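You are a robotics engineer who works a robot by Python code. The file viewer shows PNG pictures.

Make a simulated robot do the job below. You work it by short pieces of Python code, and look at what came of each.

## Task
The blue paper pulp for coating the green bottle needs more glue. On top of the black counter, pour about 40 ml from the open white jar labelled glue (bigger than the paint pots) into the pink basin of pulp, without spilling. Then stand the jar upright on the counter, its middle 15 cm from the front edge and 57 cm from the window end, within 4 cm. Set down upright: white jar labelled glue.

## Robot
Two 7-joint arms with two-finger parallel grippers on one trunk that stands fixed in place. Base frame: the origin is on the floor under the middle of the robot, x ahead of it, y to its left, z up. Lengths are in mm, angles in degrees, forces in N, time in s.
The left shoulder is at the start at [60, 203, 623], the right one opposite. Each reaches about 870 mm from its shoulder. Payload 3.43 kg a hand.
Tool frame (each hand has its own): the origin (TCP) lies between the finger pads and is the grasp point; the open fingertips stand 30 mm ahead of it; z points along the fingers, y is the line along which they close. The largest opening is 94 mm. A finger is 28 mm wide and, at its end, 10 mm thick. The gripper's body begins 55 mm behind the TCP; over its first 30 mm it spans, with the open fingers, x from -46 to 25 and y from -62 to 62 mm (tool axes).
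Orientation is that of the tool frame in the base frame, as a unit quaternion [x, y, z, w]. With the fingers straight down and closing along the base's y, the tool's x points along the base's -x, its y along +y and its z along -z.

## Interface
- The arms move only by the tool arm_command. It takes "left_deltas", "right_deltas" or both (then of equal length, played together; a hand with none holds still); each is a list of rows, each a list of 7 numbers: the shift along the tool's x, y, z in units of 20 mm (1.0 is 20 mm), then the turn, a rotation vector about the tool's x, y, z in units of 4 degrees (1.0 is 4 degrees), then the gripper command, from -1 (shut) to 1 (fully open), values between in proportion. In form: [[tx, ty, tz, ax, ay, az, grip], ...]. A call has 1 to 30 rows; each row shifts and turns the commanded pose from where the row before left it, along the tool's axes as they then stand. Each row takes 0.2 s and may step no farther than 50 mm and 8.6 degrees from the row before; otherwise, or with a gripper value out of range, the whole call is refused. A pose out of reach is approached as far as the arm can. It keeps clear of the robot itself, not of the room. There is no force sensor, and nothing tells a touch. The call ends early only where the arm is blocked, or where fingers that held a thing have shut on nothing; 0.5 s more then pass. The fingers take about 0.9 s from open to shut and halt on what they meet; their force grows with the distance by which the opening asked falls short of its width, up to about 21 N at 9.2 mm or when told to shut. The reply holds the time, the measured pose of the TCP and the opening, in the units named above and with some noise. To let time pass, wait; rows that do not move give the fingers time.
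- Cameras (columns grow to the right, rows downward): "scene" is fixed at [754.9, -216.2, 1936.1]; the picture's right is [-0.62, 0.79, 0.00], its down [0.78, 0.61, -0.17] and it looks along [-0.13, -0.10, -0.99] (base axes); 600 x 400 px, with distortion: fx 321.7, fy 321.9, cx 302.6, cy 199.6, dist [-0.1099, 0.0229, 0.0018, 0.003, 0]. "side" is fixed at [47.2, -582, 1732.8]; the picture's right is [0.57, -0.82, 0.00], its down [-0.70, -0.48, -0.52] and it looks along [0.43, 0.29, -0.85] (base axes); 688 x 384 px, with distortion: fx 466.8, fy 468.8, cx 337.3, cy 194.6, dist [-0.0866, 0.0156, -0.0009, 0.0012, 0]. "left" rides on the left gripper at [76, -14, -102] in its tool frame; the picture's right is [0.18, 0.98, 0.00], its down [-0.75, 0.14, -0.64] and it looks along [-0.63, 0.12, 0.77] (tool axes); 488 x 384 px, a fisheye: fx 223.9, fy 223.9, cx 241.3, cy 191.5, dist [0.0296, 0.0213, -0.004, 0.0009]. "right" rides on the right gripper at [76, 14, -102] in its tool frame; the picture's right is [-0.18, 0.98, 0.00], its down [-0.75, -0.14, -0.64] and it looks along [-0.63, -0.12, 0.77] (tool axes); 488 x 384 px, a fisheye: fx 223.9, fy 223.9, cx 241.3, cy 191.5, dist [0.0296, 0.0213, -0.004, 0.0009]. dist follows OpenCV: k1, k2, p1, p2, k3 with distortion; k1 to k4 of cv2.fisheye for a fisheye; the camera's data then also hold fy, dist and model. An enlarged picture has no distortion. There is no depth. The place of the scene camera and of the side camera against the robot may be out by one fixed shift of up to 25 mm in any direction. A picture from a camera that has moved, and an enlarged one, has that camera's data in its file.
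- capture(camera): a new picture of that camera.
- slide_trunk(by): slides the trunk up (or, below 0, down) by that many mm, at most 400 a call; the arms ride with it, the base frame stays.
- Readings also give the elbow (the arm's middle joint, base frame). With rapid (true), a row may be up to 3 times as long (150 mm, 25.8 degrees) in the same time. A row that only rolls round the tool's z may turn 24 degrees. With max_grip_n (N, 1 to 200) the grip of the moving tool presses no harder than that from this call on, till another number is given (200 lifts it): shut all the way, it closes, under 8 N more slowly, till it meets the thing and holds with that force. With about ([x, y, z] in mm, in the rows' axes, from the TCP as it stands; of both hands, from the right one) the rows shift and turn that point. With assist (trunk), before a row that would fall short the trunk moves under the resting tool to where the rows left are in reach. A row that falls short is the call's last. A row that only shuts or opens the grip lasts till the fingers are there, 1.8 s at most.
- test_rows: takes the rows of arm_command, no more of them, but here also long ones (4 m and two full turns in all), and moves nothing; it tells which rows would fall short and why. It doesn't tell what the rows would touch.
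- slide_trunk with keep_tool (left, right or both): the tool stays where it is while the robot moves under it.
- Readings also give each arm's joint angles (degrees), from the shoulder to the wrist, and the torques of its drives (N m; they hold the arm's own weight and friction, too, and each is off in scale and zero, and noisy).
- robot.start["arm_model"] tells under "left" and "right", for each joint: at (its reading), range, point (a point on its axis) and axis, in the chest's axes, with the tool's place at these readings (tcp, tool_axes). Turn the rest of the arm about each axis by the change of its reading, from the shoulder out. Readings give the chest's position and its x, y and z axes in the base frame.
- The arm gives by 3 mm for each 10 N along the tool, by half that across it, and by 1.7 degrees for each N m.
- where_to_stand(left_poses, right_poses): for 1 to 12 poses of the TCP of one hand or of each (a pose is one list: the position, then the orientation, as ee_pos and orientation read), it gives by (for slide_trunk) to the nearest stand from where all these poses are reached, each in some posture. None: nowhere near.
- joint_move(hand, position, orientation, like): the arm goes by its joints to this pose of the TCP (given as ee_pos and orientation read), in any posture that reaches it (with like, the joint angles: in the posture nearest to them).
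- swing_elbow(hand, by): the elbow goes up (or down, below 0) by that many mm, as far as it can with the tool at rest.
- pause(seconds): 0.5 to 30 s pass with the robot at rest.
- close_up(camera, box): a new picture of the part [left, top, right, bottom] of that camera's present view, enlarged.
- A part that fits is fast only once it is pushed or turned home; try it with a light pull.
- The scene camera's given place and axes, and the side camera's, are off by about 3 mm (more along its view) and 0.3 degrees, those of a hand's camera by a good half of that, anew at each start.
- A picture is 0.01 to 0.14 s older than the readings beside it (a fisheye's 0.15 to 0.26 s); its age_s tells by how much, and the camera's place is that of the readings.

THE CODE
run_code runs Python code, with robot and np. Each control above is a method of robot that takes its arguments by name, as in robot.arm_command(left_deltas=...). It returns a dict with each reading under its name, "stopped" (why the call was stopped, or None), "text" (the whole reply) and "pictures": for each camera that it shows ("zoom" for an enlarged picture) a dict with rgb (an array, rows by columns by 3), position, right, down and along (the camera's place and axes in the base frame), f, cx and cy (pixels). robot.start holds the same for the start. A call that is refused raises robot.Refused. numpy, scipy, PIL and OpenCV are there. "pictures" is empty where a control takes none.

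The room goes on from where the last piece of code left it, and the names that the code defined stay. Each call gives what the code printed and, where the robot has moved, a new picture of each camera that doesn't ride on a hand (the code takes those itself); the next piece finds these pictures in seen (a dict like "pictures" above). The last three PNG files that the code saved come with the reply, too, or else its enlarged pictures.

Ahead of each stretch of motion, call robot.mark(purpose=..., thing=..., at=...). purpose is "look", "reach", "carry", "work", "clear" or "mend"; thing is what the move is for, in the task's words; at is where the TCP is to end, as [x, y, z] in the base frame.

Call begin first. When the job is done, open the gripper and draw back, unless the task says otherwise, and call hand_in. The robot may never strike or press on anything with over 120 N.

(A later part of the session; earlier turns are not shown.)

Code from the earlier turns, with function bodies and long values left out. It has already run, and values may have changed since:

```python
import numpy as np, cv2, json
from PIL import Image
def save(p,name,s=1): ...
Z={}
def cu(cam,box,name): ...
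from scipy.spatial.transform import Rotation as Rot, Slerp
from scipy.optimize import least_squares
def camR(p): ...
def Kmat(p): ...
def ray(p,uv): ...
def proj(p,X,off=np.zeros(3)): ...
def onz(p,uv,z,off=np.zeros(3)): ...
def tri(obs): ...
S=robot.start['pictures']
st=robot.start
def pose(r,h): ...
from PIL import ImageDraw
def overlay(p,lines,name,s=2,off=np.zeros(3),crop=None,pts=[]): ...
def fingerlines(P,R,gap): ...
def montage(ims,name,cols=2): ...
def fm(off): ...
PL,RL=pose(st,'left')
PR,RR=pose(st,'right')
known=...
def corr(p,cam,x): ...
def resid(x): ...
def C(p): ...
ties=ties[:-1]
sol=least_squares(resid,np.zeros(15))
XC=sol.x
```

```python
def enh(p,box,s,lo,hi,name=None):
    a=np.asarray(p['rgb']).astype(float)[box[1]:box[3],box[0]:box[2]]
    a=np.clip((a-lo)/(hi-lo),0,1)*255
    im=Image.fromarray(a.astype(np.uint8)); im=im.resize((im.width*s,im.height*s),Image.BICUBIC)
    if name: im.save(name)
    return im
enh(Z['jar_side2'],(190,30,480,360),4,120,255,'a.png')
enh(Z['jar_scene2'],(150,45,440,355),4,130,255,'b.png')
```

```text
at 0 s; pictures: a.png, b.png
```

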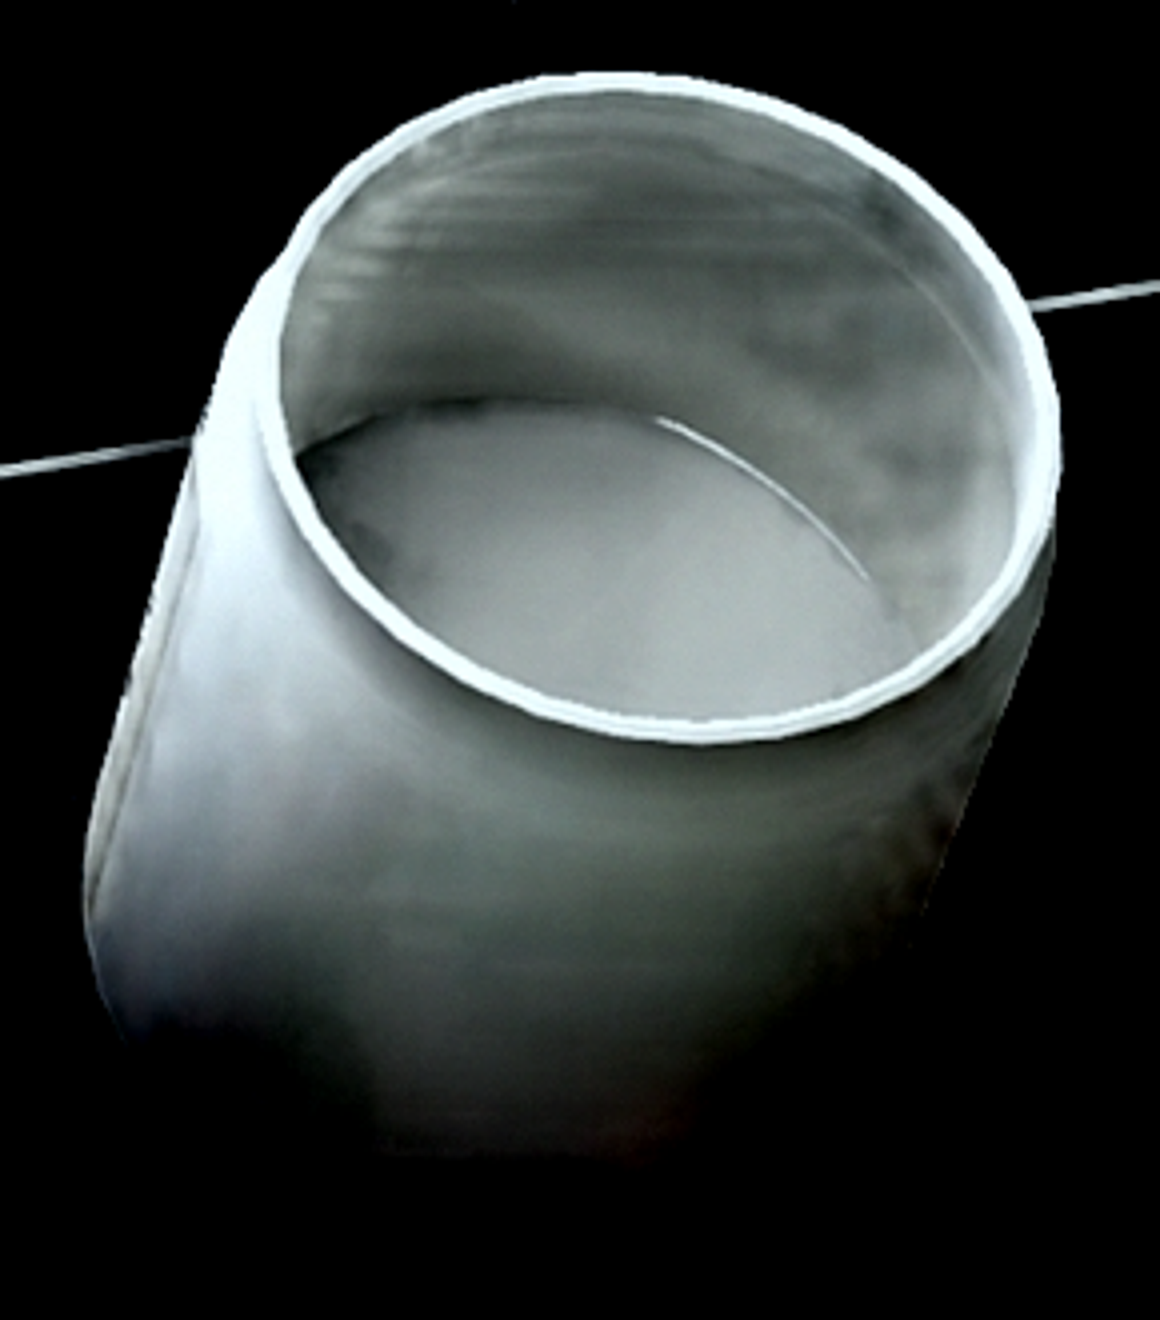

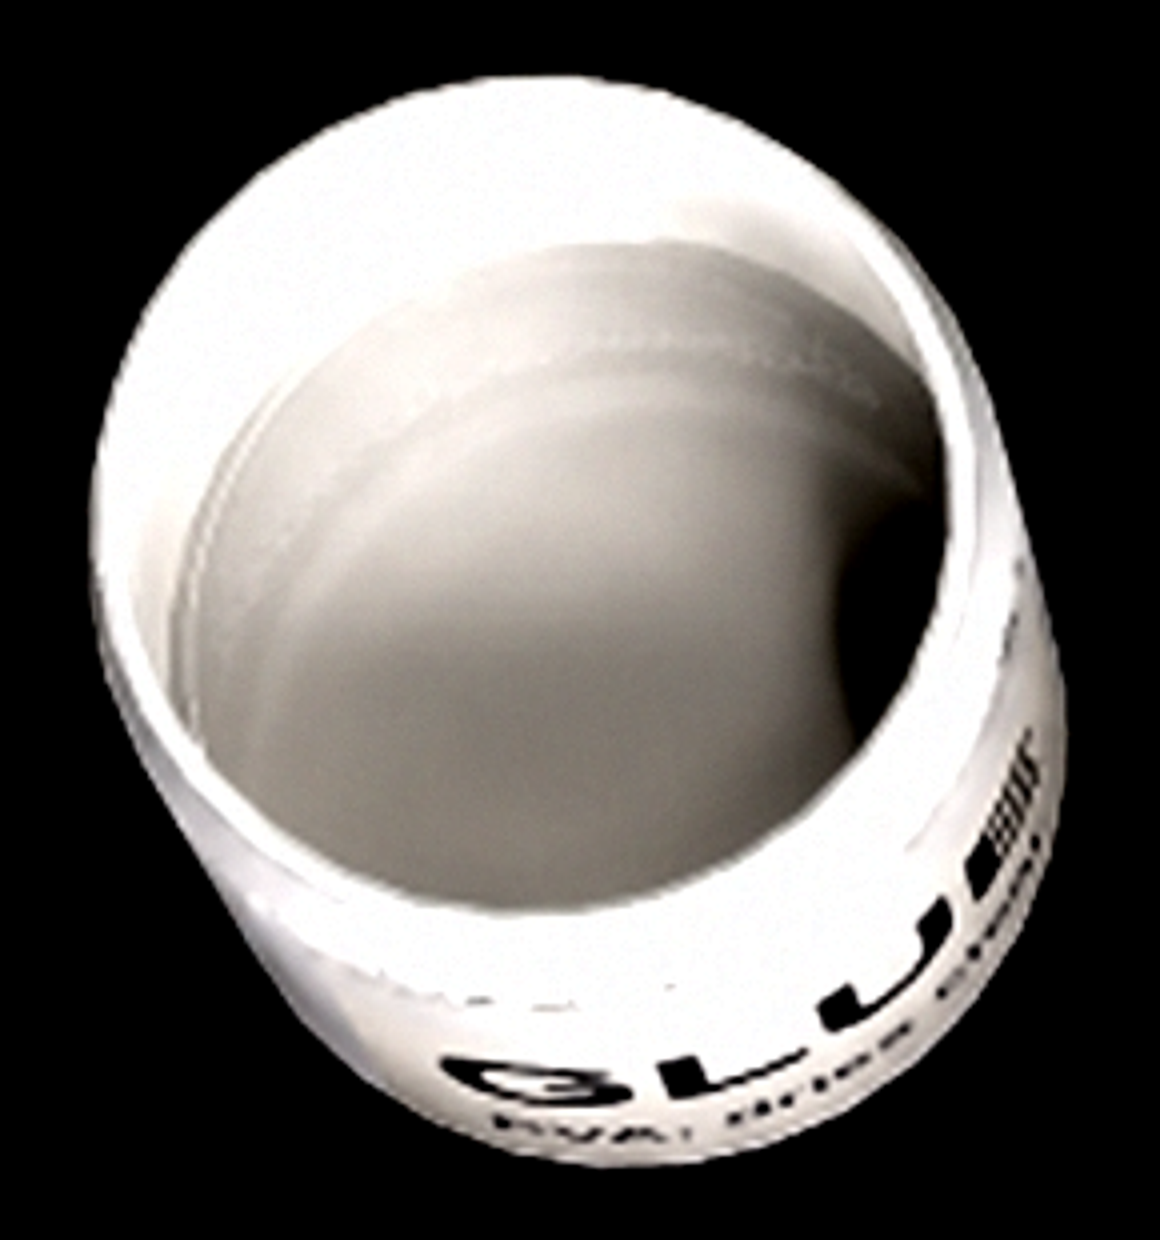

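```python
A=lambda pts:(np.array(pts,float)+0.5)/4-0.5+[190,30]
B=lambda pts:(np.array(pts,float)+0.5)/4-0.5+[150,45]
ps,pc=C(Z['jar_side2']),C(Z['jar_scene2'])
def fitcirc(obs,x0,fix={}):
    def f(x):
        x=x.copy()
        for k,v in fix.items(): x[k]=v
        r=[]
        for p,uv in obs:
            X=onz(p,uv,x[2]); r+=list(np.hypot(X[:,0]-x[0],X[:,1]-x[1])-x[3])
        return np.array(r)
    s=least_squares(f,np.array(x0,float)); x=s.x.copy()
    for k,v in fix.items(): x[k]=v
    return x,float(np.std(s.fun))
inner=fitcirc([(ps,A([(279,370),(297,455),(345,555),(430,640),(550,700),(700,720),(850,695),(950,635),(1015,540),(1036,440),(1010,335),(930,220),(800,128),(620,90),(480,112),(370,180),(300,275)])),
 (pc,B([(948,500),(930,385),(860,240),(935,610),(880,720),(780,830),(660,895),(530,912),(400,885),(280,820),(205,745),(150,650)]))],[627,-463,884,29])
outer=fitcirc([(ps,A([(620,71),(470,95),(360,158),(295,240),(780,100),(920,178),(1020,300),(1061,440),(1035,560),(960,655),(850,718),(700,743),(540,720),(410,650),(320,555)])),
 (pc,B([(545,74),(400,97),(260,175),(150,305),(90,510),(700,103),(830,182),(125,680),(200,785)]))],[627,-463,884,30])
print(inner,outer)
J=(inner[0]+outer[0])/2
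liqobs=[(ps,A([(300,447),(370,415),(470,398),(570,401),(660,417),(740,460),(810,513),(868,578),(912,650)])),
 (pc,B([(168,680),(178,570),(220,460),(290,370),(400,288),(520,247),(650,240),(760,268),(850,317),(915,372)]))]
print('liq',fitcirc(liqobs,[627,-463,850,30]))
print('liq',fitcirc(liqobs,[627,-463,850,30],{0:J[0],1:J[1]}))
# body radius from silhouettes
for p,uv in ((ps,A([(200,430),(160,580),(120,720),(90,830),(1040,610),(990,750),(940,880)])),(pc,B([(1010,480),(1040,590),(1060,680),(150,790),(220,890),(280,980)]))):
    d=ray(p,uv);o=p['position']
    for dd in d:
        t=((J[:2]-o[:2])@dd[:2])/(dd[:2]@dd[:2]); X=o+t*dd; print('  r',round(np.linalg.norm(X[:2]-J[:2]),2),'z',round(X[2],1))
print('bottom',fitcirc([(ps,[(211,262),(225,302),(260,332),(320,348),(370,338),(400,313)]),(pc,B([(640,1166),(480,1135),(800,1130),(950,1015),(1040,870)]))],[627,-463,800,30],{0:J[0],1:J[1]}))
print('neck in',fitcirc([(ps,A([(620,152),(740,170),(820,207),(910,278),(985,375),(1015,480)]))],[627,-463,875,29],{0:J[0],1:J[1],3:inner[0][3]}))
bs,bc=C(Z['basin_side']),C(Z['basin_scene'])
bas=fitcirc([(bs,[(169,190),(190,112),(240,65),(310,46),(390,66),(450,117),(484,205),(465,280),(410,334),(340,349),(270,333),(200,275)]),(bc,[(139,205),(160,125),(220,68),(300,47),(390,73),(445,130),(463,200),(440,280),(380,336),(300,354),(220,335),(160,278)])],[480,-650,880,90])
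print('basin',bas)
ZC=798.3
fe=np.array([onz(C(Z['corner_side']),(217,130),ZC),onz(C(Z['corner_scene']),(285,0),ZC),onz(C(Z['rh_scene']),(52,317),ZC),onz(C(Z['rh_scene']),(11,0),ZC),onz(C(Z['basin_scene']),(523,395),ZC),onz(C(Z['basin_scene']),(471,0),ZC)])
print(fe)
we=np.array([onz(C(Z['corner_side']),(687,72),ZC),onz(C(S['side']),(1148/2.2,24/2.2),ZC)]);print(we)
def circ(c,r,z,n=80):
    a=np.linspace(0,2*np.pi,n); return np.c_[c[0]+r*np.cos(a),c[1]+r*np.sin(a),np.full(n,z)]
```

```text
(array([ 627.42, -462.68,  883.57,   29.93]), 0.2594187489689768) (array([ 627.54, -462.84,  883.49,   31.83]), 0.17930399741146838)
liq (array([ 627.84, -462.38,  833.74,   32.52]), 0.2058066409504867)
liq (array([ 627.48, -462.76,  835.31,   31.91]), 0.2993902025917173)
  r 33.87 z 863.1
  r 33.68 z 840.2
  r 33.71 z 818.1
  r 33.62 z 800.1
  r 33.68 z 875.0
  r 34.07 z 853.9
  r 34.18 z 833.5
  r 33.5 z 850.2
  r 33.38 z 813.1
  r 32.93 z 781.1
  r 34.37 z 866.3
  r 33.65 z 827.6
  r 33.17 z 791.1
bottom (array([ 627.48, -462.76,  801.07,   33.56]), 0.5438379138920022)
neck in (array([ 627.48, -462.76,  875.27,   29.93]), 0.19251207849057766)
basin (array([ 408.14, -567.75,  863.24,   97.54]), 0.5278670983219155)
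[[ 923.09  122.48  798.3 ]
 [ 844.24   45.39  798.3 ]
 [ 521.6  -279.95  798.3 ]
 [ 401.9  -398.1   798.3 ]
 [ 402.73 -397.6   798.3 ]
 [ 211.75 -586.96  798.3 ]]
[[1085.36  -40.72  798.3 ]
 [1413.88 -372.28  798.3 ]]
at 0 s; pictures: none, as the robot has not moved
```

```python
for a,b in (((340,135),(264,288)),((322,85),(297,293)),((146,243),(430,55)),((77,195),(465,27))):
    X,e=tri([(C(Z['lh_side']),a),(C(Z['lh_scene']),b)]); print('box',RL.T@(X-PL),e)
print('brush ferrule',tri([(bs,(353,165)),(bc,(260,257))]),'tip',tri([(bs,(298,199)),(bc,(318,255))]))
corner=np.array([922.8,122.2]); uu=fe[5,:2]-corner; uu/=np.linalg.norm(uu); vv=np.array([-uu[1],uu[0]]); print(uu,vv)
TGT=corner+570*uu+150*vv; print('target',TGT)
HJ=J[2]-ZC
def prof(z,Rb=32.0,Rn=30.0,z1=70.,z2=77.): return np.interp(z,[0,z1,z2,200],[Rb,Rb,Rn,Rn])
def vol(theta,head=0.,zb=3.,**k):
    z=np.linspace(zb,HJ,800); r=prof(z,**k); t=np.radians(theta)
    lev=HJ*np.cos(t)-r[-1]*np.sin(t)+head
    x0=np.clip((z*np.cos(t)-lev)/np.sin(t)/r,-1,1)
    a=r*r*(np.arccos(x0)-x0*np.sqrt(1-x0*x0)); return np.trapezoid(a,z)/1000
for zb in (2,3,5):
    V0=np.pi*32**2*(835.1-ZC-zb)/1000
    print(zb,round(V0,1),[(t,round(V0-vol(t,0,zb),1),round(V0-vol(t,1.5,zb),1)) for t in (56,58,60,62,64,66,67,68,69,70)])
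AM=st['arm_model']['right']; CH=np.array(st['chest position']); CA=np.array(st['chest axes']).T
def fk(q,dz=0):
    R=np.eye(3);t=np.zeros(3);pts=[]
    for i in range(7):
        p=np.array(AM['point'][i]);a=np.array(AM['axis'][i]);a=a/np.linalg.norm(a)
        pts.append(R@p+t)
        Ri=Rot.from_rotvec(a*np.radians(q[i]-AM['at'][i])).as_matrix()
        t=R@(p-Ri@p)+t;R=R@Ri
    o=CH+[0,0,dz]
    return o+CA@(R@AM['tcp']+t),CA@R@np.array(AM['tool_axes']).T,np.array(pts)@CA.T+o
print(fk(st['right_joint angles']))
RG=np.array(AM['range'])
def ik(P,R,q0,dz=0,w=0.02):
    def f(q):
        p,r,_=fk(q,dz)
        return np.r_[p-P,np.degrees(Rot.from_matrix(r@R.T).as_rotvec())*5,w*(q-q0)]
    s=least_squares(f,np.clip(q0,RG[:,0]+1.1,RG[:,1]-1.1),bounds=(RG[:,0]+1,RG[:,1]-1))
    return s.x,np.linalg.norm(s.fun[:6])
```

```text
box [-45.32 -12.95 -57.3 ] [0.14, 0.14]
box [-47.24 -13.78 -91.14] [0.21, 0.21]
box [ 81.12 -27.6  -96.59] [0.32, 0.32]
box [  91.72  -30.44 -135.72] [8.96, 8.96]
brush ferrule (array([ 444.21, -573.2 ,  834.97]), [0.7, 0.7]) tip (array([ 413.77, -553.55,  809.98]), [1.0, 1.0])
[-0.71 -0.71] [ 0.71 -0.71]
target [ 625.14 -386.52]
2 112.0 [(56, np.float64(-12.4), np.float64(-20.4)), (58, np.float64(-2.6), np.float64(-10.6)), (60, np.float64(7.1), np.float64(-0.9)), (62, np.float64(16.5), np.float64(8.7)), (64, np.float64(25.7), np.float64(18.1)), (66, np.float64(34.6), np.float64(27.2)), (67, np.float64(38.9), np.float64(31.6)), (68, np.float64(43.1), np.float64(35.9)), (69, np.float64(47.3), np.float64(40.2)), (70, np.float64(51.4), np.float64(44.4))]
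3 108.7 [(56, np.float64(-12.5), np.float64(-20.5)), (58, np.float64(-2.9), np.float64(-10.9)), (60, np.float64(6.5), np.float64(-1.3)), (62, np.float64(15.8), np.float64(8.1)), (64, np.float64(24.7), np.float64(17.2)), (66, np.float64(33.4), np.float64(26.1)), (67, np.float64(37.6), np.float64(30.4)), (68, np.float64(41.8), np.float64(34.6)), (69, np.float64(45.8), np.float64(38.8)), (70, np.float64(49.8), np.float64(42.9))]
5 102.3 [(56, np.float64(-12.9), np.float64(-20.8)), (58, np.float64(-3.7), np.float64(-11.4)), (60, np.float64(5.4), np.float64(-2.3)), (62, np.float64(14.2), np.float64(6.7)), (64, np.float64(22.7), np.float64(15.4)), (66, np.float64(31.0), np.float64(23.9)), (67, np.float64(35.0), np.float64(28.0)), (68, np.float64(38.9), np.float64(32.0)), (69, np.float64(42.7), np.float64(35.9)), (70, np.float64(46.5), np.float64(39.8))]
(array([ 422.36, -203.34,  858.9 ]), array([[-1., -0.,  0.],
       [-0.,  1., -0.],
       [-0., -0., -1.]]), array([[  59.21, -148.  ,  471.39],
       [  59.2 , -203.5 ,  623.49],
       [  71.05, -229.66,  722.37],
       [ 132.63, -277.67,  952.43],
       [ 221.68, -262.38, 1011.21],
       [ 422.03, -203.33, 1063.9 ],
       [ 422.1 , -203.34,  993.9 ]]))
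at 0 s; pictures: none, as the robot has not moved
```

```python
def Rtool(psi,p):
    psi,p=np.radians([psi,p]); h=np.array([np.cos(psi),np.sin(psi),0]); up=np.array([0,0,1.])
    z=h*np.cos(p)-up*np.sin(p); x=h*np.sin(p)+up*np.cos(p); return np.c_[x,np.cross(z,x),z]
def hd(a): a=np.radians(a); return np.array([np.cos(a),np.sin(a),0])
def tilt(phi,th): return Rot.from_rotvec(np.cross([0,0,1],hd(phi))*np.radians(th)).as_matrix()
def interp(P0,R0,P1,R1,n):
    s=Slerp([0,1],Rot.from_matrix([R0,R1])); return [(P0+(P1-P0)*t,s(t).as_matrix()) for t in np.linspace(0,1,n+1)[1:]]
def follow(path,q,dz=0):
    Q=[];E=0
    for P,R in path:
        q,e=ik(P,R,np.array(q),dz); Q.append(q);E=max(E,e)
    return np.array(Q),E
q0=np.array(st['right_joint angles']); G=np.array([J[0],J[1],ZC+45])
for p in (15,25):
  for psi in (-30,-50):
    Rg=Rtool(psi,p); pre=G-Rg[:,2]*90
    Q,E=follow(interp(PR,RR,pre,Rg,12)+[(G,Rg)],q0); print('p',p,'psi',psi,'grasp',Q[-1],round(E,1),'min',Q.min(0)[[4,5,6]])
    for psi2,phi in ((-50,-50),(-70,-70),(-90,-90),(-70,-110),(-50,-140)):
        Ru=Rtool(psi2,p); lip=np.array([400,-580,905.])
        path=[]
        for th in np.linspace(0,70,8):
            T=tilt(phi,th); L=lip+[0,0,70*(1-th/70)]
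            path.append((L-T@(hd(phi)*32+[0,0,40]),T@Ru))
        Q2,E=follow(interp(G,Rg,*path[0],6)+path,Q[-1]); print('    ',psi2,phi,Q2[6],Q2[-1],round(E,1))
```

```text
p 15 psi -30 grasp [ -19.25    8.96  -31.34   93.02 -100.88   21.05  -89.02] 0.0 min [-101.3    21.05  -93.98]
     -50 -50 [ -18.07  -26.59  -19.92  105.37  -91.66   50.76 -114.8 ] [  10.01   12.53  -23.27   35.67  -14.98  114.   -171.  ] 16.6
     -70 -70 [-21.42 -15.74 -19.71 100.93 -98.12  72.5  -99.63] [  -7.27   18.29  -57.6    34.01   -0.17  114.   -156.72] 18.2
     -90 -90 [-25.41  -1.99 -26.51  89.57 -95.89  88.69 -92.1 ] [  -7.06   20.39  -57.57   32.87   -0.    114.   -136.  ] 25.5
     -70 -110 [-22.62 -12.01 -21.96  97.81 -97.46  71.34 -98.97] [ -30.38   -8.69  -43.53   67.1   -24.85   73.59 -107.56] 0.0
     -50 -140 [ -19.74  -18.97  -23.81   99.9   -91.64   48.05 -112.28] [ -28.69  -26.52  -33.68  109.12 -111.62   32.7   -31.29] 0.0
p 15 psi -50 grasp [-18.93  16.1  -25.33  86.89 -95.18  46.02 -86.13] 0.0 min [-96.83  46.02 -86.13]
     -50 -50 [ -19.68  -26.86  -20.71  105.37  -92.21   51.59 -114.84] [  10.01   12.53  -23.28   35.67  -14.98  114.   -171.  ] 16.6
     -70 -70 [-21.51 -15.75 -19.77 100.93 -98.14  72.53 -99.63] [  -7.27   18.29  -57.61   34.01   -0.17  114.   -156.72] 18.2
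     -90 -90 [-24.11  -1.97 -25.26  89.57 -95.84  88.64 -92.09] [  -7.07   20.39  -57.58   32.87    0.    114.   -136.  ] 25.5
     -70 -110 [-21.94 -11.96 -21.43  97.81 -97.34  71.18 -98.94] [ -29.43   -8.56  -42.9    67.1   -24.49   73.5  -107.75] 0.0
     -50 -140 [ -19.7   -18.96  -23.79   99.9   -91.63   48.03 -112.28] [ -28.64  -26.51  -33.66  109.12 -111.61   32.67  -31.27] 0.0
p 25 psi -30 grasp [ -15.53   10.32  -27.     84.97  -61.68   26.15 -127.5 ] 0.0 min [ -75.48   26.15 -127.5 ]
     -50 -50 [ -14.89  -22.89  -18.02   96.88  -74.53   55.24 -128.25] [   2.64   11.58  -34.94   42.36   -9.9   114.   -171.  ] 49.3
     -70 -70 [ -18.75  -13.33  -17.92   92.64  -84.79   73.86 -109.07] [  -6.79   15.19  -53.21   40.69   -0.    114.   -154.11] 48.1
     -90 -90 [-23.66  -0.52 -25.49  81.57 -85.04  88.93 -99.02] [  -1.31   16.02  -44.9    38.07    0.01  114.   -131.45] 48.0
     -70 -110 [ -20.16   -9.66  -20.34   89.41  -83.94   72.79 -108.83] [ -17.73   -2.75  -45.37   59.79   -1.69   79.16 -121.41] 0.0
     -50 -140 [ -16.37  -15.41  -21.69   91.14  -73.15   52.54 -127.35] [ -2.73 -22.01 -22.87 105.19 -70.56   9.19 -64.43] 0.0
p 25 psi -50 grasp [ -15.63   16.96  -21.62   78.99  -75.8    47.99 -104.68] 0.0 min [ -79.69   47.99 -104.68]
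     -50 -50 [ -17.29  -23.21  -19.28   96.88  -75.59   56.28 -127.92] [   2.64   11.58  -34.94   42.36   -9.9   114.   -171.  ] 49.3
     -70 -70 [ -18.49  -13.31  -17.73   92.64  -84.73   73.8  -109.08] [  -6.8    15.19  -53.21   40.69    0.    114.   -154.11] 48.1
     -90 -90 [-21.32  -0.51 -23.17  81.57 -85.02  88.91 -99.02] [  -1.31   16.02  -44.89   38.07    0.01  114.   -131.45] 48.0
     -70 -110 [ -18.82   -9.58  -19.27   89.41  -83.69   72.53 -108.86] [ -16.05   -2.67  -43.91   59.79   -1.47   79.16 -121.53] 0.0
     -50 -140 [ -16.58  -15.43  -21.83   91.14  -73.22   52.6  -127.33] [ -3.02 -22.05 -23.04 105.19 -70.9    9.31 -64.17] 0.0
at 0 s; pictures: none, as the robot has not moved
```

```python
def rows(P,R,path,grip):
    out=[]
    for i,(P1,R1) in enumerate(path):
        g=grip[i] if hasattr(grip,'__len__') else grip
        out.append([float(x) for x in np.r_[R.T@(P1-P)/20,np.degrees(Rot.from_matrix(R.T@R1).as_rotvec())/4,g]]); P,R=P1,R1
    return out
def mx(rw):
    a=np.array(rw); return len(a),round(np.linalg.norm(a[:,:3],axis=1).max()*20,1),round(np.linalg.norm(a[:,3:6],axis=1).max()*4,1)
def ease(n,a=0.25,b=None):
    b=a if b is None else b
    t=(np.arange(n)+0.5)/n; v=np.minimum(1,np.minimum(t/a if a else 1,(1-t)/b if b else 1)); return np.cumsum(v)/v.sum()
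def bez(pts,t):
    p=np.array(pts,float)
    while len(p)>1: p=p[:-1]*(1-t)+p[1:]*t
    return p[0]
print('bowl',fitcirc([(C(S['side']),np.array([(800,218),(875,166),(952,225),(878,278)])/2.2),(C(S['scene']),np.array([(649,640),(713,573),(778,638),(714,706)])/2.5)],[740,-260,860,80]))
PSI,PIT=-45,15
Rg=Rtool(PSI,PIT); G=np.array([J[0],J[1],ZC+43]); pre=G-Rg[:,2]*85
sl=Slerp([0,1],Rot.from_matrix([RR,Rg]))
path1=[(bez([PR,PR+[20,-50,40],pre-Rg[:,2]*90,pre],t),sl(t).as_matrix()) for t in ease(22,0.2)]
r1=rows(PR,RR,path1,1); print(mx(r1))
Q,E=follow(path1+[(G,Rg)],q0); print(Q[::3],E)
def boxpts(x,y,z): return np.array([[a,b,c] for a in np.linspace(*x,4) for b in np.linspace(*y,5) for c in np.linspace(*z,4)])
def handpts(gap): 
    g=gap/2
    return np.vstack([boxpts((-14,14),(g,g+12),(-55,30)),boxpts((-14,14),(-g-12,-g),(-55,30)),boxpts((-25,25),(-62,62),(-110,-55)),boxpts((-46,0),(-16,16),(-95,-55)),boxpts((60,100),(-2,30),(-130,-92)),boxpts((-45,45),(-45,45),(-250,-110))])
print([round((P+handpts(94)@R.T)[:,2].min()) for P,R in path1+[(G,Rg)]])
print(robot.test_rows(right_deltas=r1)['text'])
PSI2,PHI=-80,-125; Ru=Rtool(PSI2,PIT); lip=np.array([402,-582,902.])
pp=[]
for th in (0,20,40,55,62,70,76):
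    T=tilt(PHI,th); L=lip+[0,0,max(0,70*(1-th/70))]; pp.append((L-T@(hd(PHI)*32+[0,0,42]),T@Ru))
allp=[(pre,Rg),(G,Rg),(G+[0,0,115],Rg)]+pp+[pp[0],(np.r_[TGT,G[2]+100],Rg),(np.r_[TGT,G[2]],Rg)]
print(robot.test_rows(right_deltas=rows(PR,RR,allp,1))['text'])
Q2,E=follow(interp(G,Rg,*pp[0],6)+pp,Q[-1]); print(Q2[6:],E); print(fk(Q2[-2])[2])
```

```text
bowl (array([ 790.94, -268.6 ,  873.99,   85.04]), 0.7396391658346012)
(22, np.float64(16.0), np.float64(8.2))
[[-37.98   9.11 -18.8   73.58 -16.83 104.34  15.29]
 [-37.43  13.32 -18.33  67.82 -23.75 110.72   1.78]
 [-37.59  17.66 -18.53  64.11 -38.74 113.94 -22.88]
 [-37.62  17.44 -18.22  69.07 -54.02 107.88 -43.91]
 [-36.94  13.95 -18.35  79.43 -67.8   95.71 -59.98]
 [-34.68   9.05 -19.55  90.82 -81.08  79.47 -72.81]
 [-30.88   4.83 -22.27  99.15 -93.96  60.9  -82.95]
 [-29.09   3.71 -23.69 101.13 -98.94  53.23 -86.19]] 0.0031768928324906924
[827, 828, 828, 829, 829, 829, 829, 829, 829, 829, 829, 830, 831, 832, 833, 835, 837, 838, 838, 835, 834, 833, 811]
every row is in reach
every row is in reach
[[-23.4   -4.51 -25.43  92.16 -96.4   78.17 -94.39]
 [-24.63  -4.49 -26.03  84.78 -80.13  76.07 -91.49]
 [-25.23  -5.48 -28.44  78.43 -63.58  72.98 -89.48]
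 [-25.63  -6.89 -31.71  74.98 -50.66  70.07 -88.59]
 [-25.87  -7.75 -33.67  73.88 -44.45  68.56 -88.38]
 [-26.42  -8.91 -36.37  73.06 -37.3   66.74 -88.3 ]
 [-27.15  -9.3  -38.85  71.16 -31.31  66.3  -88.96]] 0.0029246438694600116
[[  59.21 -148.    471.39]
 [  59.21 -203.5   623.49]
 [  44.96 -245.05  716.62]
 [  47.22 -349.56  935.93]
 [ 122.58 -393.66  999.14]
 [ 315.07 -462.08 1067.45]
 [ 354.61 -488.94 1016.31]]
at 0 s; pictures: scene, side
```

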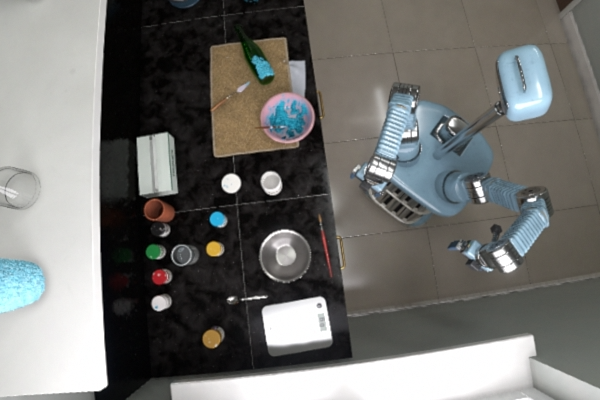

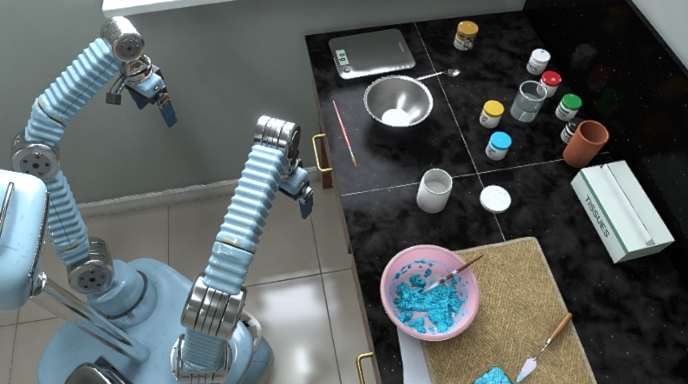

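```python
def Rapp(t):
    R=tilt(PSI,-(90-PIT)*t)@Rot.from_euler('z',(180+PSI)*t,degrees=True).as_matrix()@RR
    return R
err=Rot.from_matrix(Rg@Rapp(1).T).as_rotvec(); print(np.degrees(err))
path1=[(bez([PR,PR+[25,-60,40],pre-Rg[:,2]*80,pre],t),Rot.from_rotvec(err*t).as_matrix()@Rapp(t)) for t in ease(23,0.2)]
r1=rows(PR,RR,path1,1); print(mx(r1))
print([round((P+handpts(94)@R.T)[:,2].min()) for P,R in path1])
tt=robot.test_rows(right_deltas=r1)['text']; print(tt)
if 'every row' in tt and np.linalg.norm(err)<0.02:
    robot.mark(purpose='reach',thing='white jar labelled glue',at=[float(x) for x in G])
    r=robot.arm_command(right_deltas=r1); print(r['text']); cmd=path1[-1]
    P,R=pose(r,'right'); print(P-cmd[0],np.degrees(Rot.from_matrix(R@cmd[1].T).as_rotvec()))
    hp=robot.capture(camera='right')['pictures']['right']
    overlay(hp,[circ(J,31.8,J[2]),circ(J,33.7,ZC)],'h.png',2)
```

```text
[ 0.02 -0.02  0.11]
(23, np.float64(14.6), np.float64(8.4))
[827, 828, 829, 830, 831, 830, 830, 829, 828, 826, 824, 822, 821, 821, 821, 823, 825, 829, 833, 837, 836, 834, 833]
every row is in reach
t: 5.8
left_ee_pos: [424.8, 201.1, 896.5]
left_orientation: [0.0, 1.0, -0.001, -0.001]
left_finger_gap: 94.3
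left_joint angles: [-23.8, 11.3, 0.7, 62.9, -20.0, 113.0, 17.8]
left_joint torques: [-2.69, -8.54, 2.45, -5.04, 0.02, 0.07, 0.02]
left_elbow: [155.2, 275.0, 945.4]
right_ee_pos: [565.7, -403.3, 866.5]
right_orientation: [0.734, -0.302, 0.562, 0.233]
right_finger_gap: 93.9
right_joint angles: [-27.7, 2.7, -21.6, 101.4, -98.9, 53.8, -87.1]
right_joint torques: [-3.66, -7.11, 1.53, -6.17, -0.59, 0.08, -0.05]
right_elbow: [112.5, -308.2, 948.6]
right joints allow a turn about the tool's z of: [250.0, -80.0]
trunk travel left (down, up): [-178.0, 72.0]
chest position: [0.4, -0.9, 622.4]
chest axes: [[1.0, 0.0, -0.0019], [0.0, 1.0, 0.0003], [0.0019, -0.0003, 1.0]]
[-3.72  1.4   3.2 ] [-0.06  0.15  0.16]
at 6 s; pictures: scene, side, h.png
```

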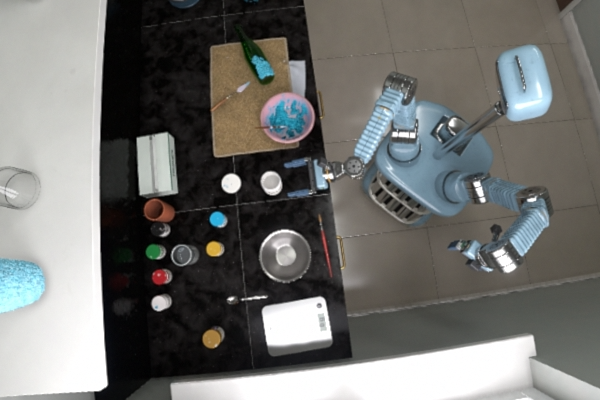

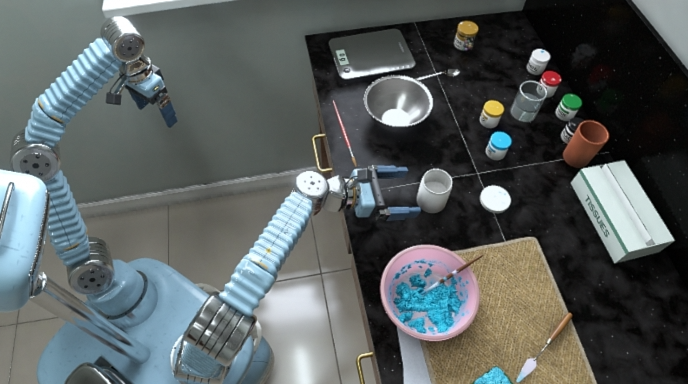

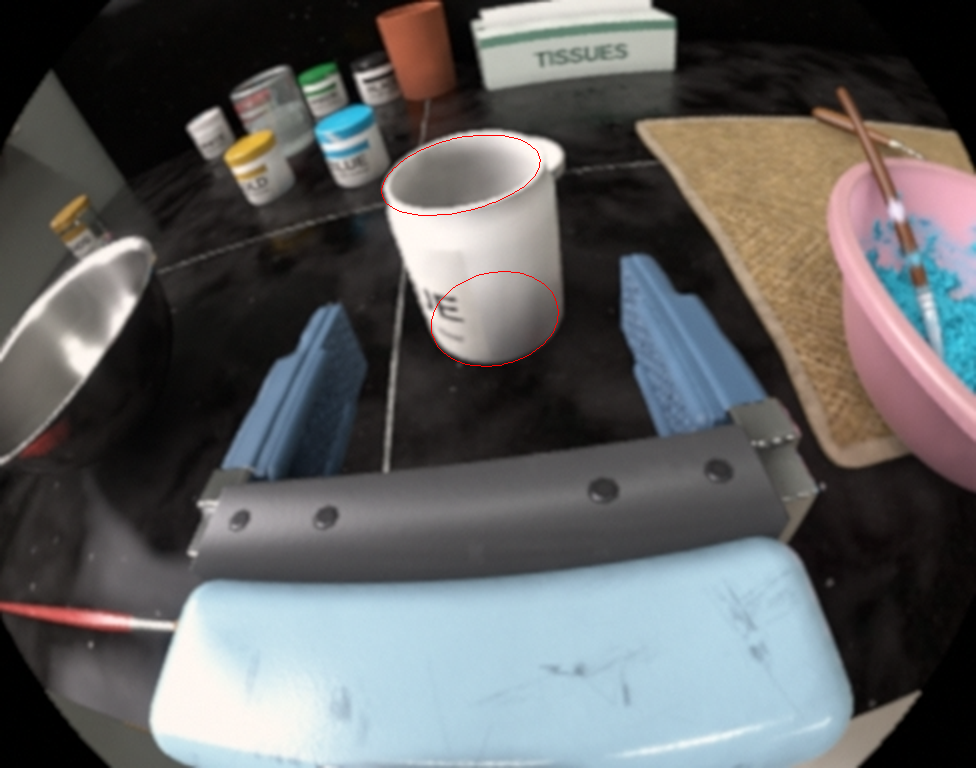

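```python
for fr in (0,0.5,1):
    p_,R_=PR.copy(),RR.copy()
    for w in r1:
        w=np.array(w); rv=np.radians(w[3:6]*4)
        p_=p_+R_@Rot.from_rotvec(rv*fr).as_matrix()@(w[:3]*20); R_=R_@Rot.from_rotvec(rv).as_matrix()
    print(fr,P-p_)
rr=robot.close_up(camera='side',box=[345,150,465,230]); print(rr['text'])
a=C(rr['pictures']['zoom']); b=C(robot.close_up(camera='scene',box=[255,150,335,210])['pictures']['zoom'])
L=fingerlines(P,R,94)+[circ(J,31.8,J[2])]
montage([overlay(a,L,None,2),overlay(b,L,None,2)],'m.png',1)
print(fk(r['right_joint angles'])[0])
```

```text
0 [-3.72  1.4   3.2 ]
0.5 [-12.02  -4.83  -5.79]
1 [-19.99 -11.91 -14.48]
4.77 times; it has an f, cx and cy of its own
[ 564.73 -404.7   868.34]
at 6 s; pictures: m.png
```

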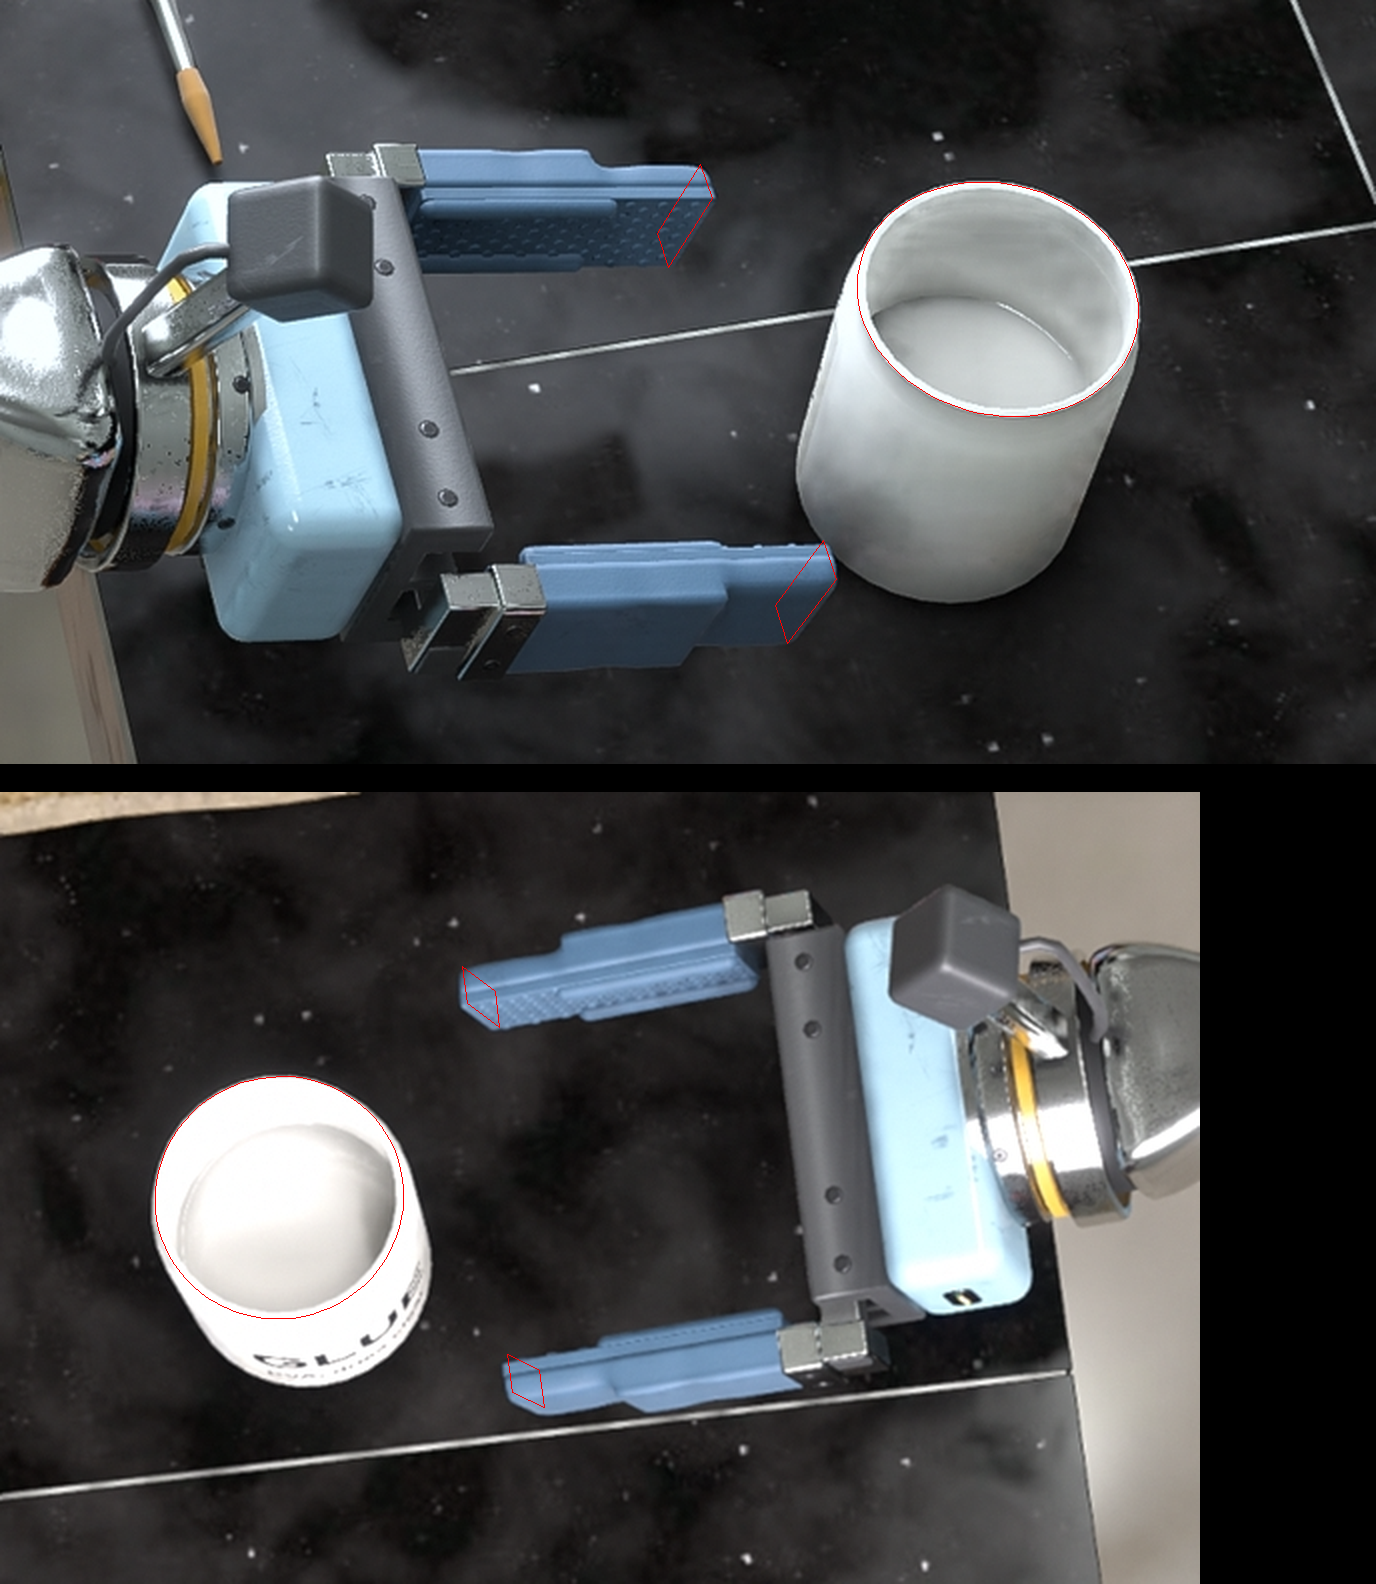

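```python
def line(P0,R0,P1,R1,n,a=0.3,b=None):
    s=Slerp([0,1],Rot.from_matrix([R0,R1])); return [(P0+(P1-P0)*t,s(min(t,1)).as_matrix()) for t in ease(n,a,b)]
def rep(r,cmd):
    P,R=pose(r,'right'); print('t',r['t'],'stopped',r['stopped'],'P',P,'gap',r['right_finger_gap'],'err',P-cmd[0],np.degrees(Rot.from_matrix(R@cmd[1].T).as_rotvec())); print(r['right_joint angles'],r['right_joint torques']); return P,R
G2=G+hd(PSI)*3
path=line(P,R,G2,Rg,8)
r=robot.arm_command(right_deltas=rows(P,R,path,1)); P,R=rep(r,path[-1])
e=Rg.T@(P-G2); print(e)
if abs(e[1])<2.5 and abs(e[2])<6 and not r['stopped']:
    r=robot.arm_command(right_deltas=[[0,0,0,0,0,0,-1]],max_grip_n=18); P,R=rep(r,path[-1])
hp0=robot.capture(camera='right')['pictures']['right']
overlay(hp0,[circ(J,31.8,J[2]),circ(J,32,835)],'h.png',2)
a=C(robot.close_up(camera='side',box=[402,157,470,223])['pictures']['zoom']); b=C(robot.close_up(camera='scene',box=[252,162,296,204])['pictures']['zoom'])
montage([overlay(a,[circ(J,31.8,J[2])],None,2),overlay(b,[circ(J,31.8,J[2])],None,2)],'m.png',1)
```

```text
t 7.8 stopped None P [ 631.7 -466.9  839.8] gap 93.9 err [ 2.1  -2.02 -1.5 ] [-0.06  0.15  0.16]
[-18.3, 14.1, -26.4, 88.7, -97.1, 39.5, -86.6] [-4.4, -12.24, 0.75, -6.08, -0.55, 0.0, 0.02]
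[-0.69 -0.06  3.2 ]
t 9.1 stopped None P [ 631.2 -466.9  839.9] gap 69.8 err [ 1.6  -2.02 -1.4 ] [ 0.07  0.11 -0.07]
[-18.4, 14.1, -26.3, 88.7, -96.8, 39.6, -86.8] [-4.86, -12.37, 0.68, -6.28, -0.55, 0.08, -0.02]
at 9 s; pictures: scene, side, h.png, m.png
```

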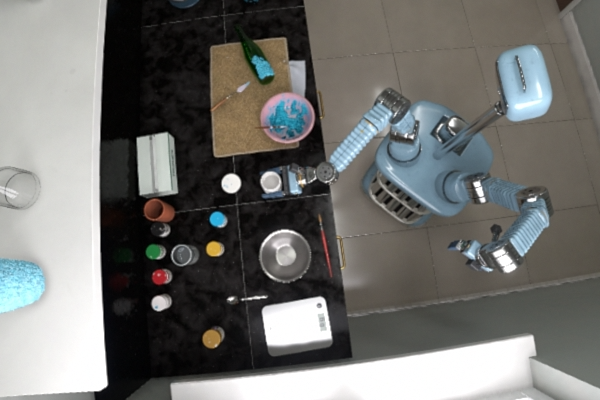

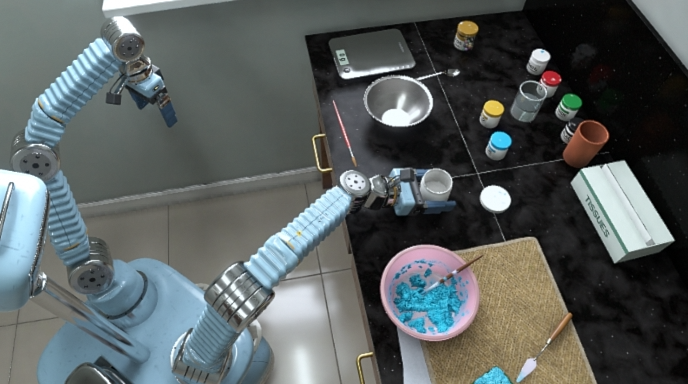

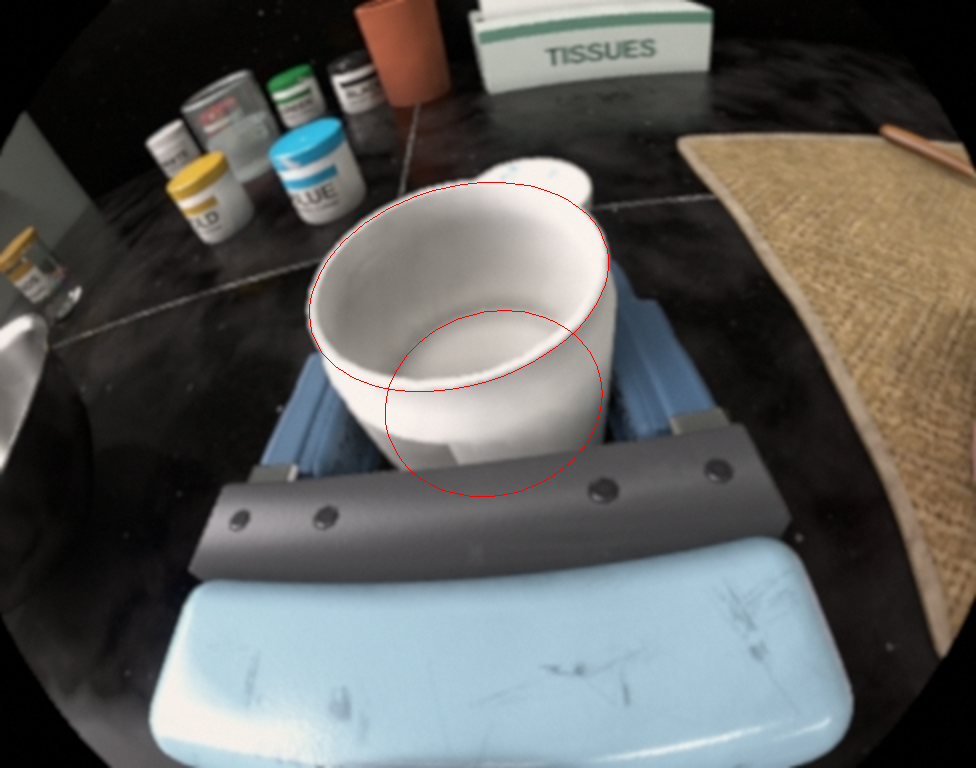

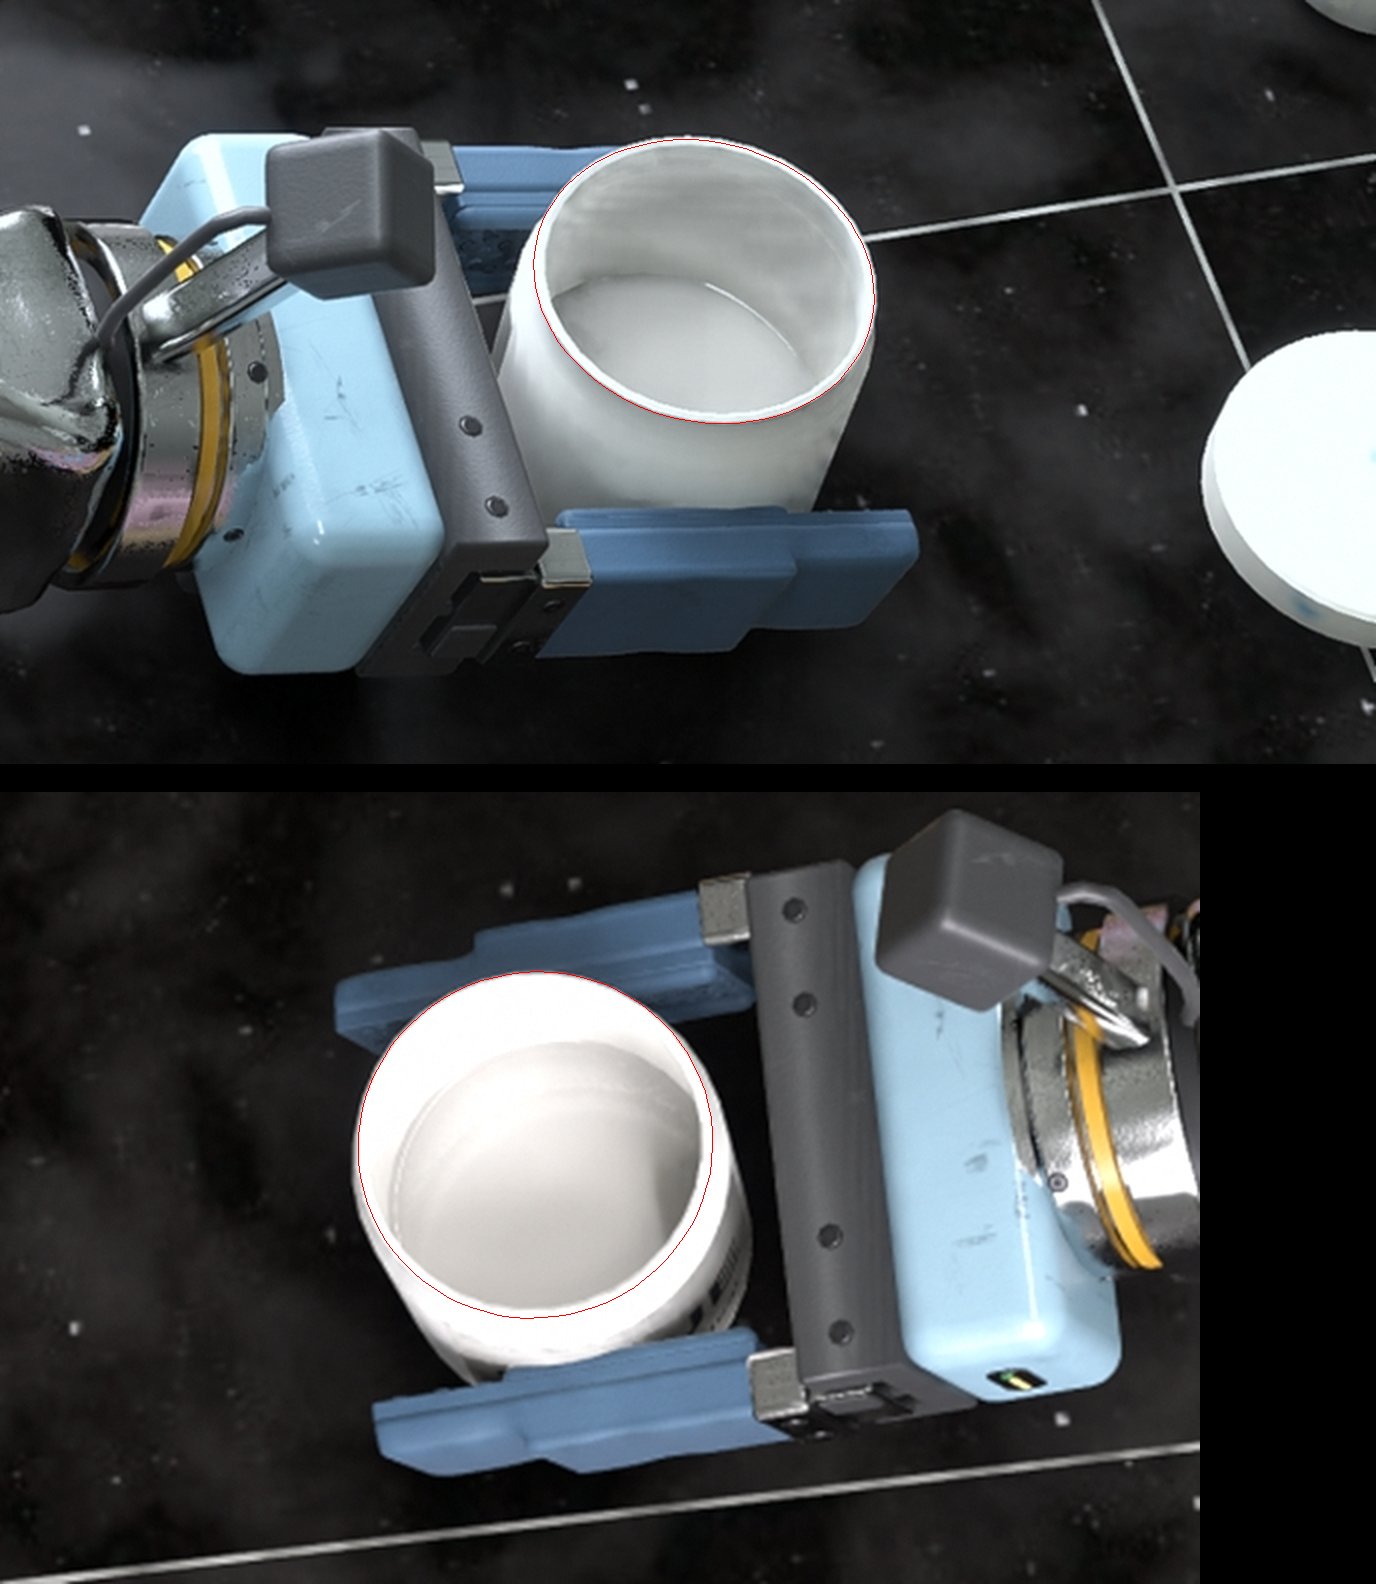

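```python
PG,RGr=P.copy(),R.copy()
jb_t=RGr.T@(np.array([J[0],J[1],ZC])-PG); ax_t=RGr.T@np.array([0,0,1.])
Ru=Rot.from_euler('z',PSI2-PSI,degrees=True).as_matrix()@RGr
rad_t=Ru.T@hd(PHI); lip_t=jb_t+ax_t*HJ+rad_t*31.5; side_t=np.cross(ax_t,rad_t)
def jcirc_t(r,h,n=60):
    a=np.linspace(0,2*np.pi,n)[:,None]; return jb_t+ax_t*h+r*(np.cos(a)*rad_t+np.sin(a)*side_t)
body=np.vstack([handpts(70)]+[jcirc_t(34,h,24) for h in (0,20,40,60,85)])
BC=bas[0]
obst=np.vstack([circ(BC,97,863,120),circ(BC,90,863,120),circ(BC,80,840,120),np.linspace([517.5,-620.7,893.6],[413.8,-553.5,810],40)])
from scipy.spatial import cKDTree
kd=cKDTree(obst)
def clr(path): return [int(kd.query(P+body@R.T)[0].min()) for P,R in path]
LIP=np.array([402,-582,900.])
def pourpose(th):
    R=tilt(PHI,th)@Ru; L=LIP+[0,0,85*max(0,np.cos(np.radians(th))-np.cos(np.radians(62)))]
    return L-R@lip_t,R
Pe,Re=pourpose(48)
def sm(x): x=np.clip(x,0,1); return x*x*(3-2*x)
path=[]
for t in ease(24,0.25,0.3):
    Pp=bez([PG,PG+[0,0,110],[560,-495,965],Pe+[25,20,25],Pe],t)
    yaw=(PSI2-PSI)*sm((t-0.1)/0.8); th=48*np.clip((t-0.5)/0.5,0,1)**1.4
    path.append((Pp,Rot.from_euler('z',yaw-(PSI2-PSI),degrees=True).as_matrix()@tilt(PHI,th)@Ru))
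rw=rows(PG,RGr,path,-1); print(mx(rw),clr(path),clr([pourpose(t) for t in (55,62,68,74)]))
print(np.array([p for p,_ in path])[::2])
tt=robot.test_rows(right_deltas=rw)['text']; print(tt)
if 'every row' in tt and min(clr(path))>20 and mx(rw)[2]<8.5:
    robot.mark(purpose='carry',thing='white jar labelled glue',at=[float(x) for x in Pe])
    r=robot.arm_command(right_deltas=rw); P,R=rep(r,path[-1])
def look(P,R,w=34,w2=22):
    c=P+R@(jb_t+ax_t*60); out=[]
    for cam,ww in (('side',w),('scene',w2)):
        u=proj(C(S[cam]),c); out.append(C(robot.close_up(camera=cam,box=[int(u[0]-ww),int(u[1]-ww),int(u[0]+ww),int(u[1]+ww)])['pictures']['zoom']))
    out.append(robot.capture(camera='right')['pictures']['right'])
    return out
a,b,h=look(P,R); V48=(a,b,h,P,R)
L=[P+jcirc_t(31.8,HJ)@R.T,P+jcirc_t(33.7,1)@R.T]
overlay(a,L,'a.png',2);overlay(b,L,'b.png',2);overlay(h,L[:1],'h.png',2)
```

```text
(24, np.float64(17.0), np.float64(6.4)) [70, 70, 69, 67, 66, 66, 67, 68, 69, 62, 52, 43, 36, 31, 27, 22, 20, 19, 20, 20, 21, 21, 21, 22] [20, 18, 21, 25]
[[ 631.19 -466.9   841.99]
 [ 630.42 -467.2   857.82]
 [ 625.38 -469.12  884.74]
 [ 610.83 -474.48  913.3 ]
 [ 588.13 -482.55  931.85]
 [ 559.92 -492.37  940.72]
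 [ 528.65 -503.2   941.73]
 [ 497.02 -514.41  936.75]
 [ 468.04 -525.44  927.64]
 [ 448.24 -534.18  918.28]
 [ 438.31 -539.65  911.74]
 [ 434.55 -542.26  908.51]]
every row is in reach
at 9 s; pictures: scene, side, a.png, b.png, h.png
```

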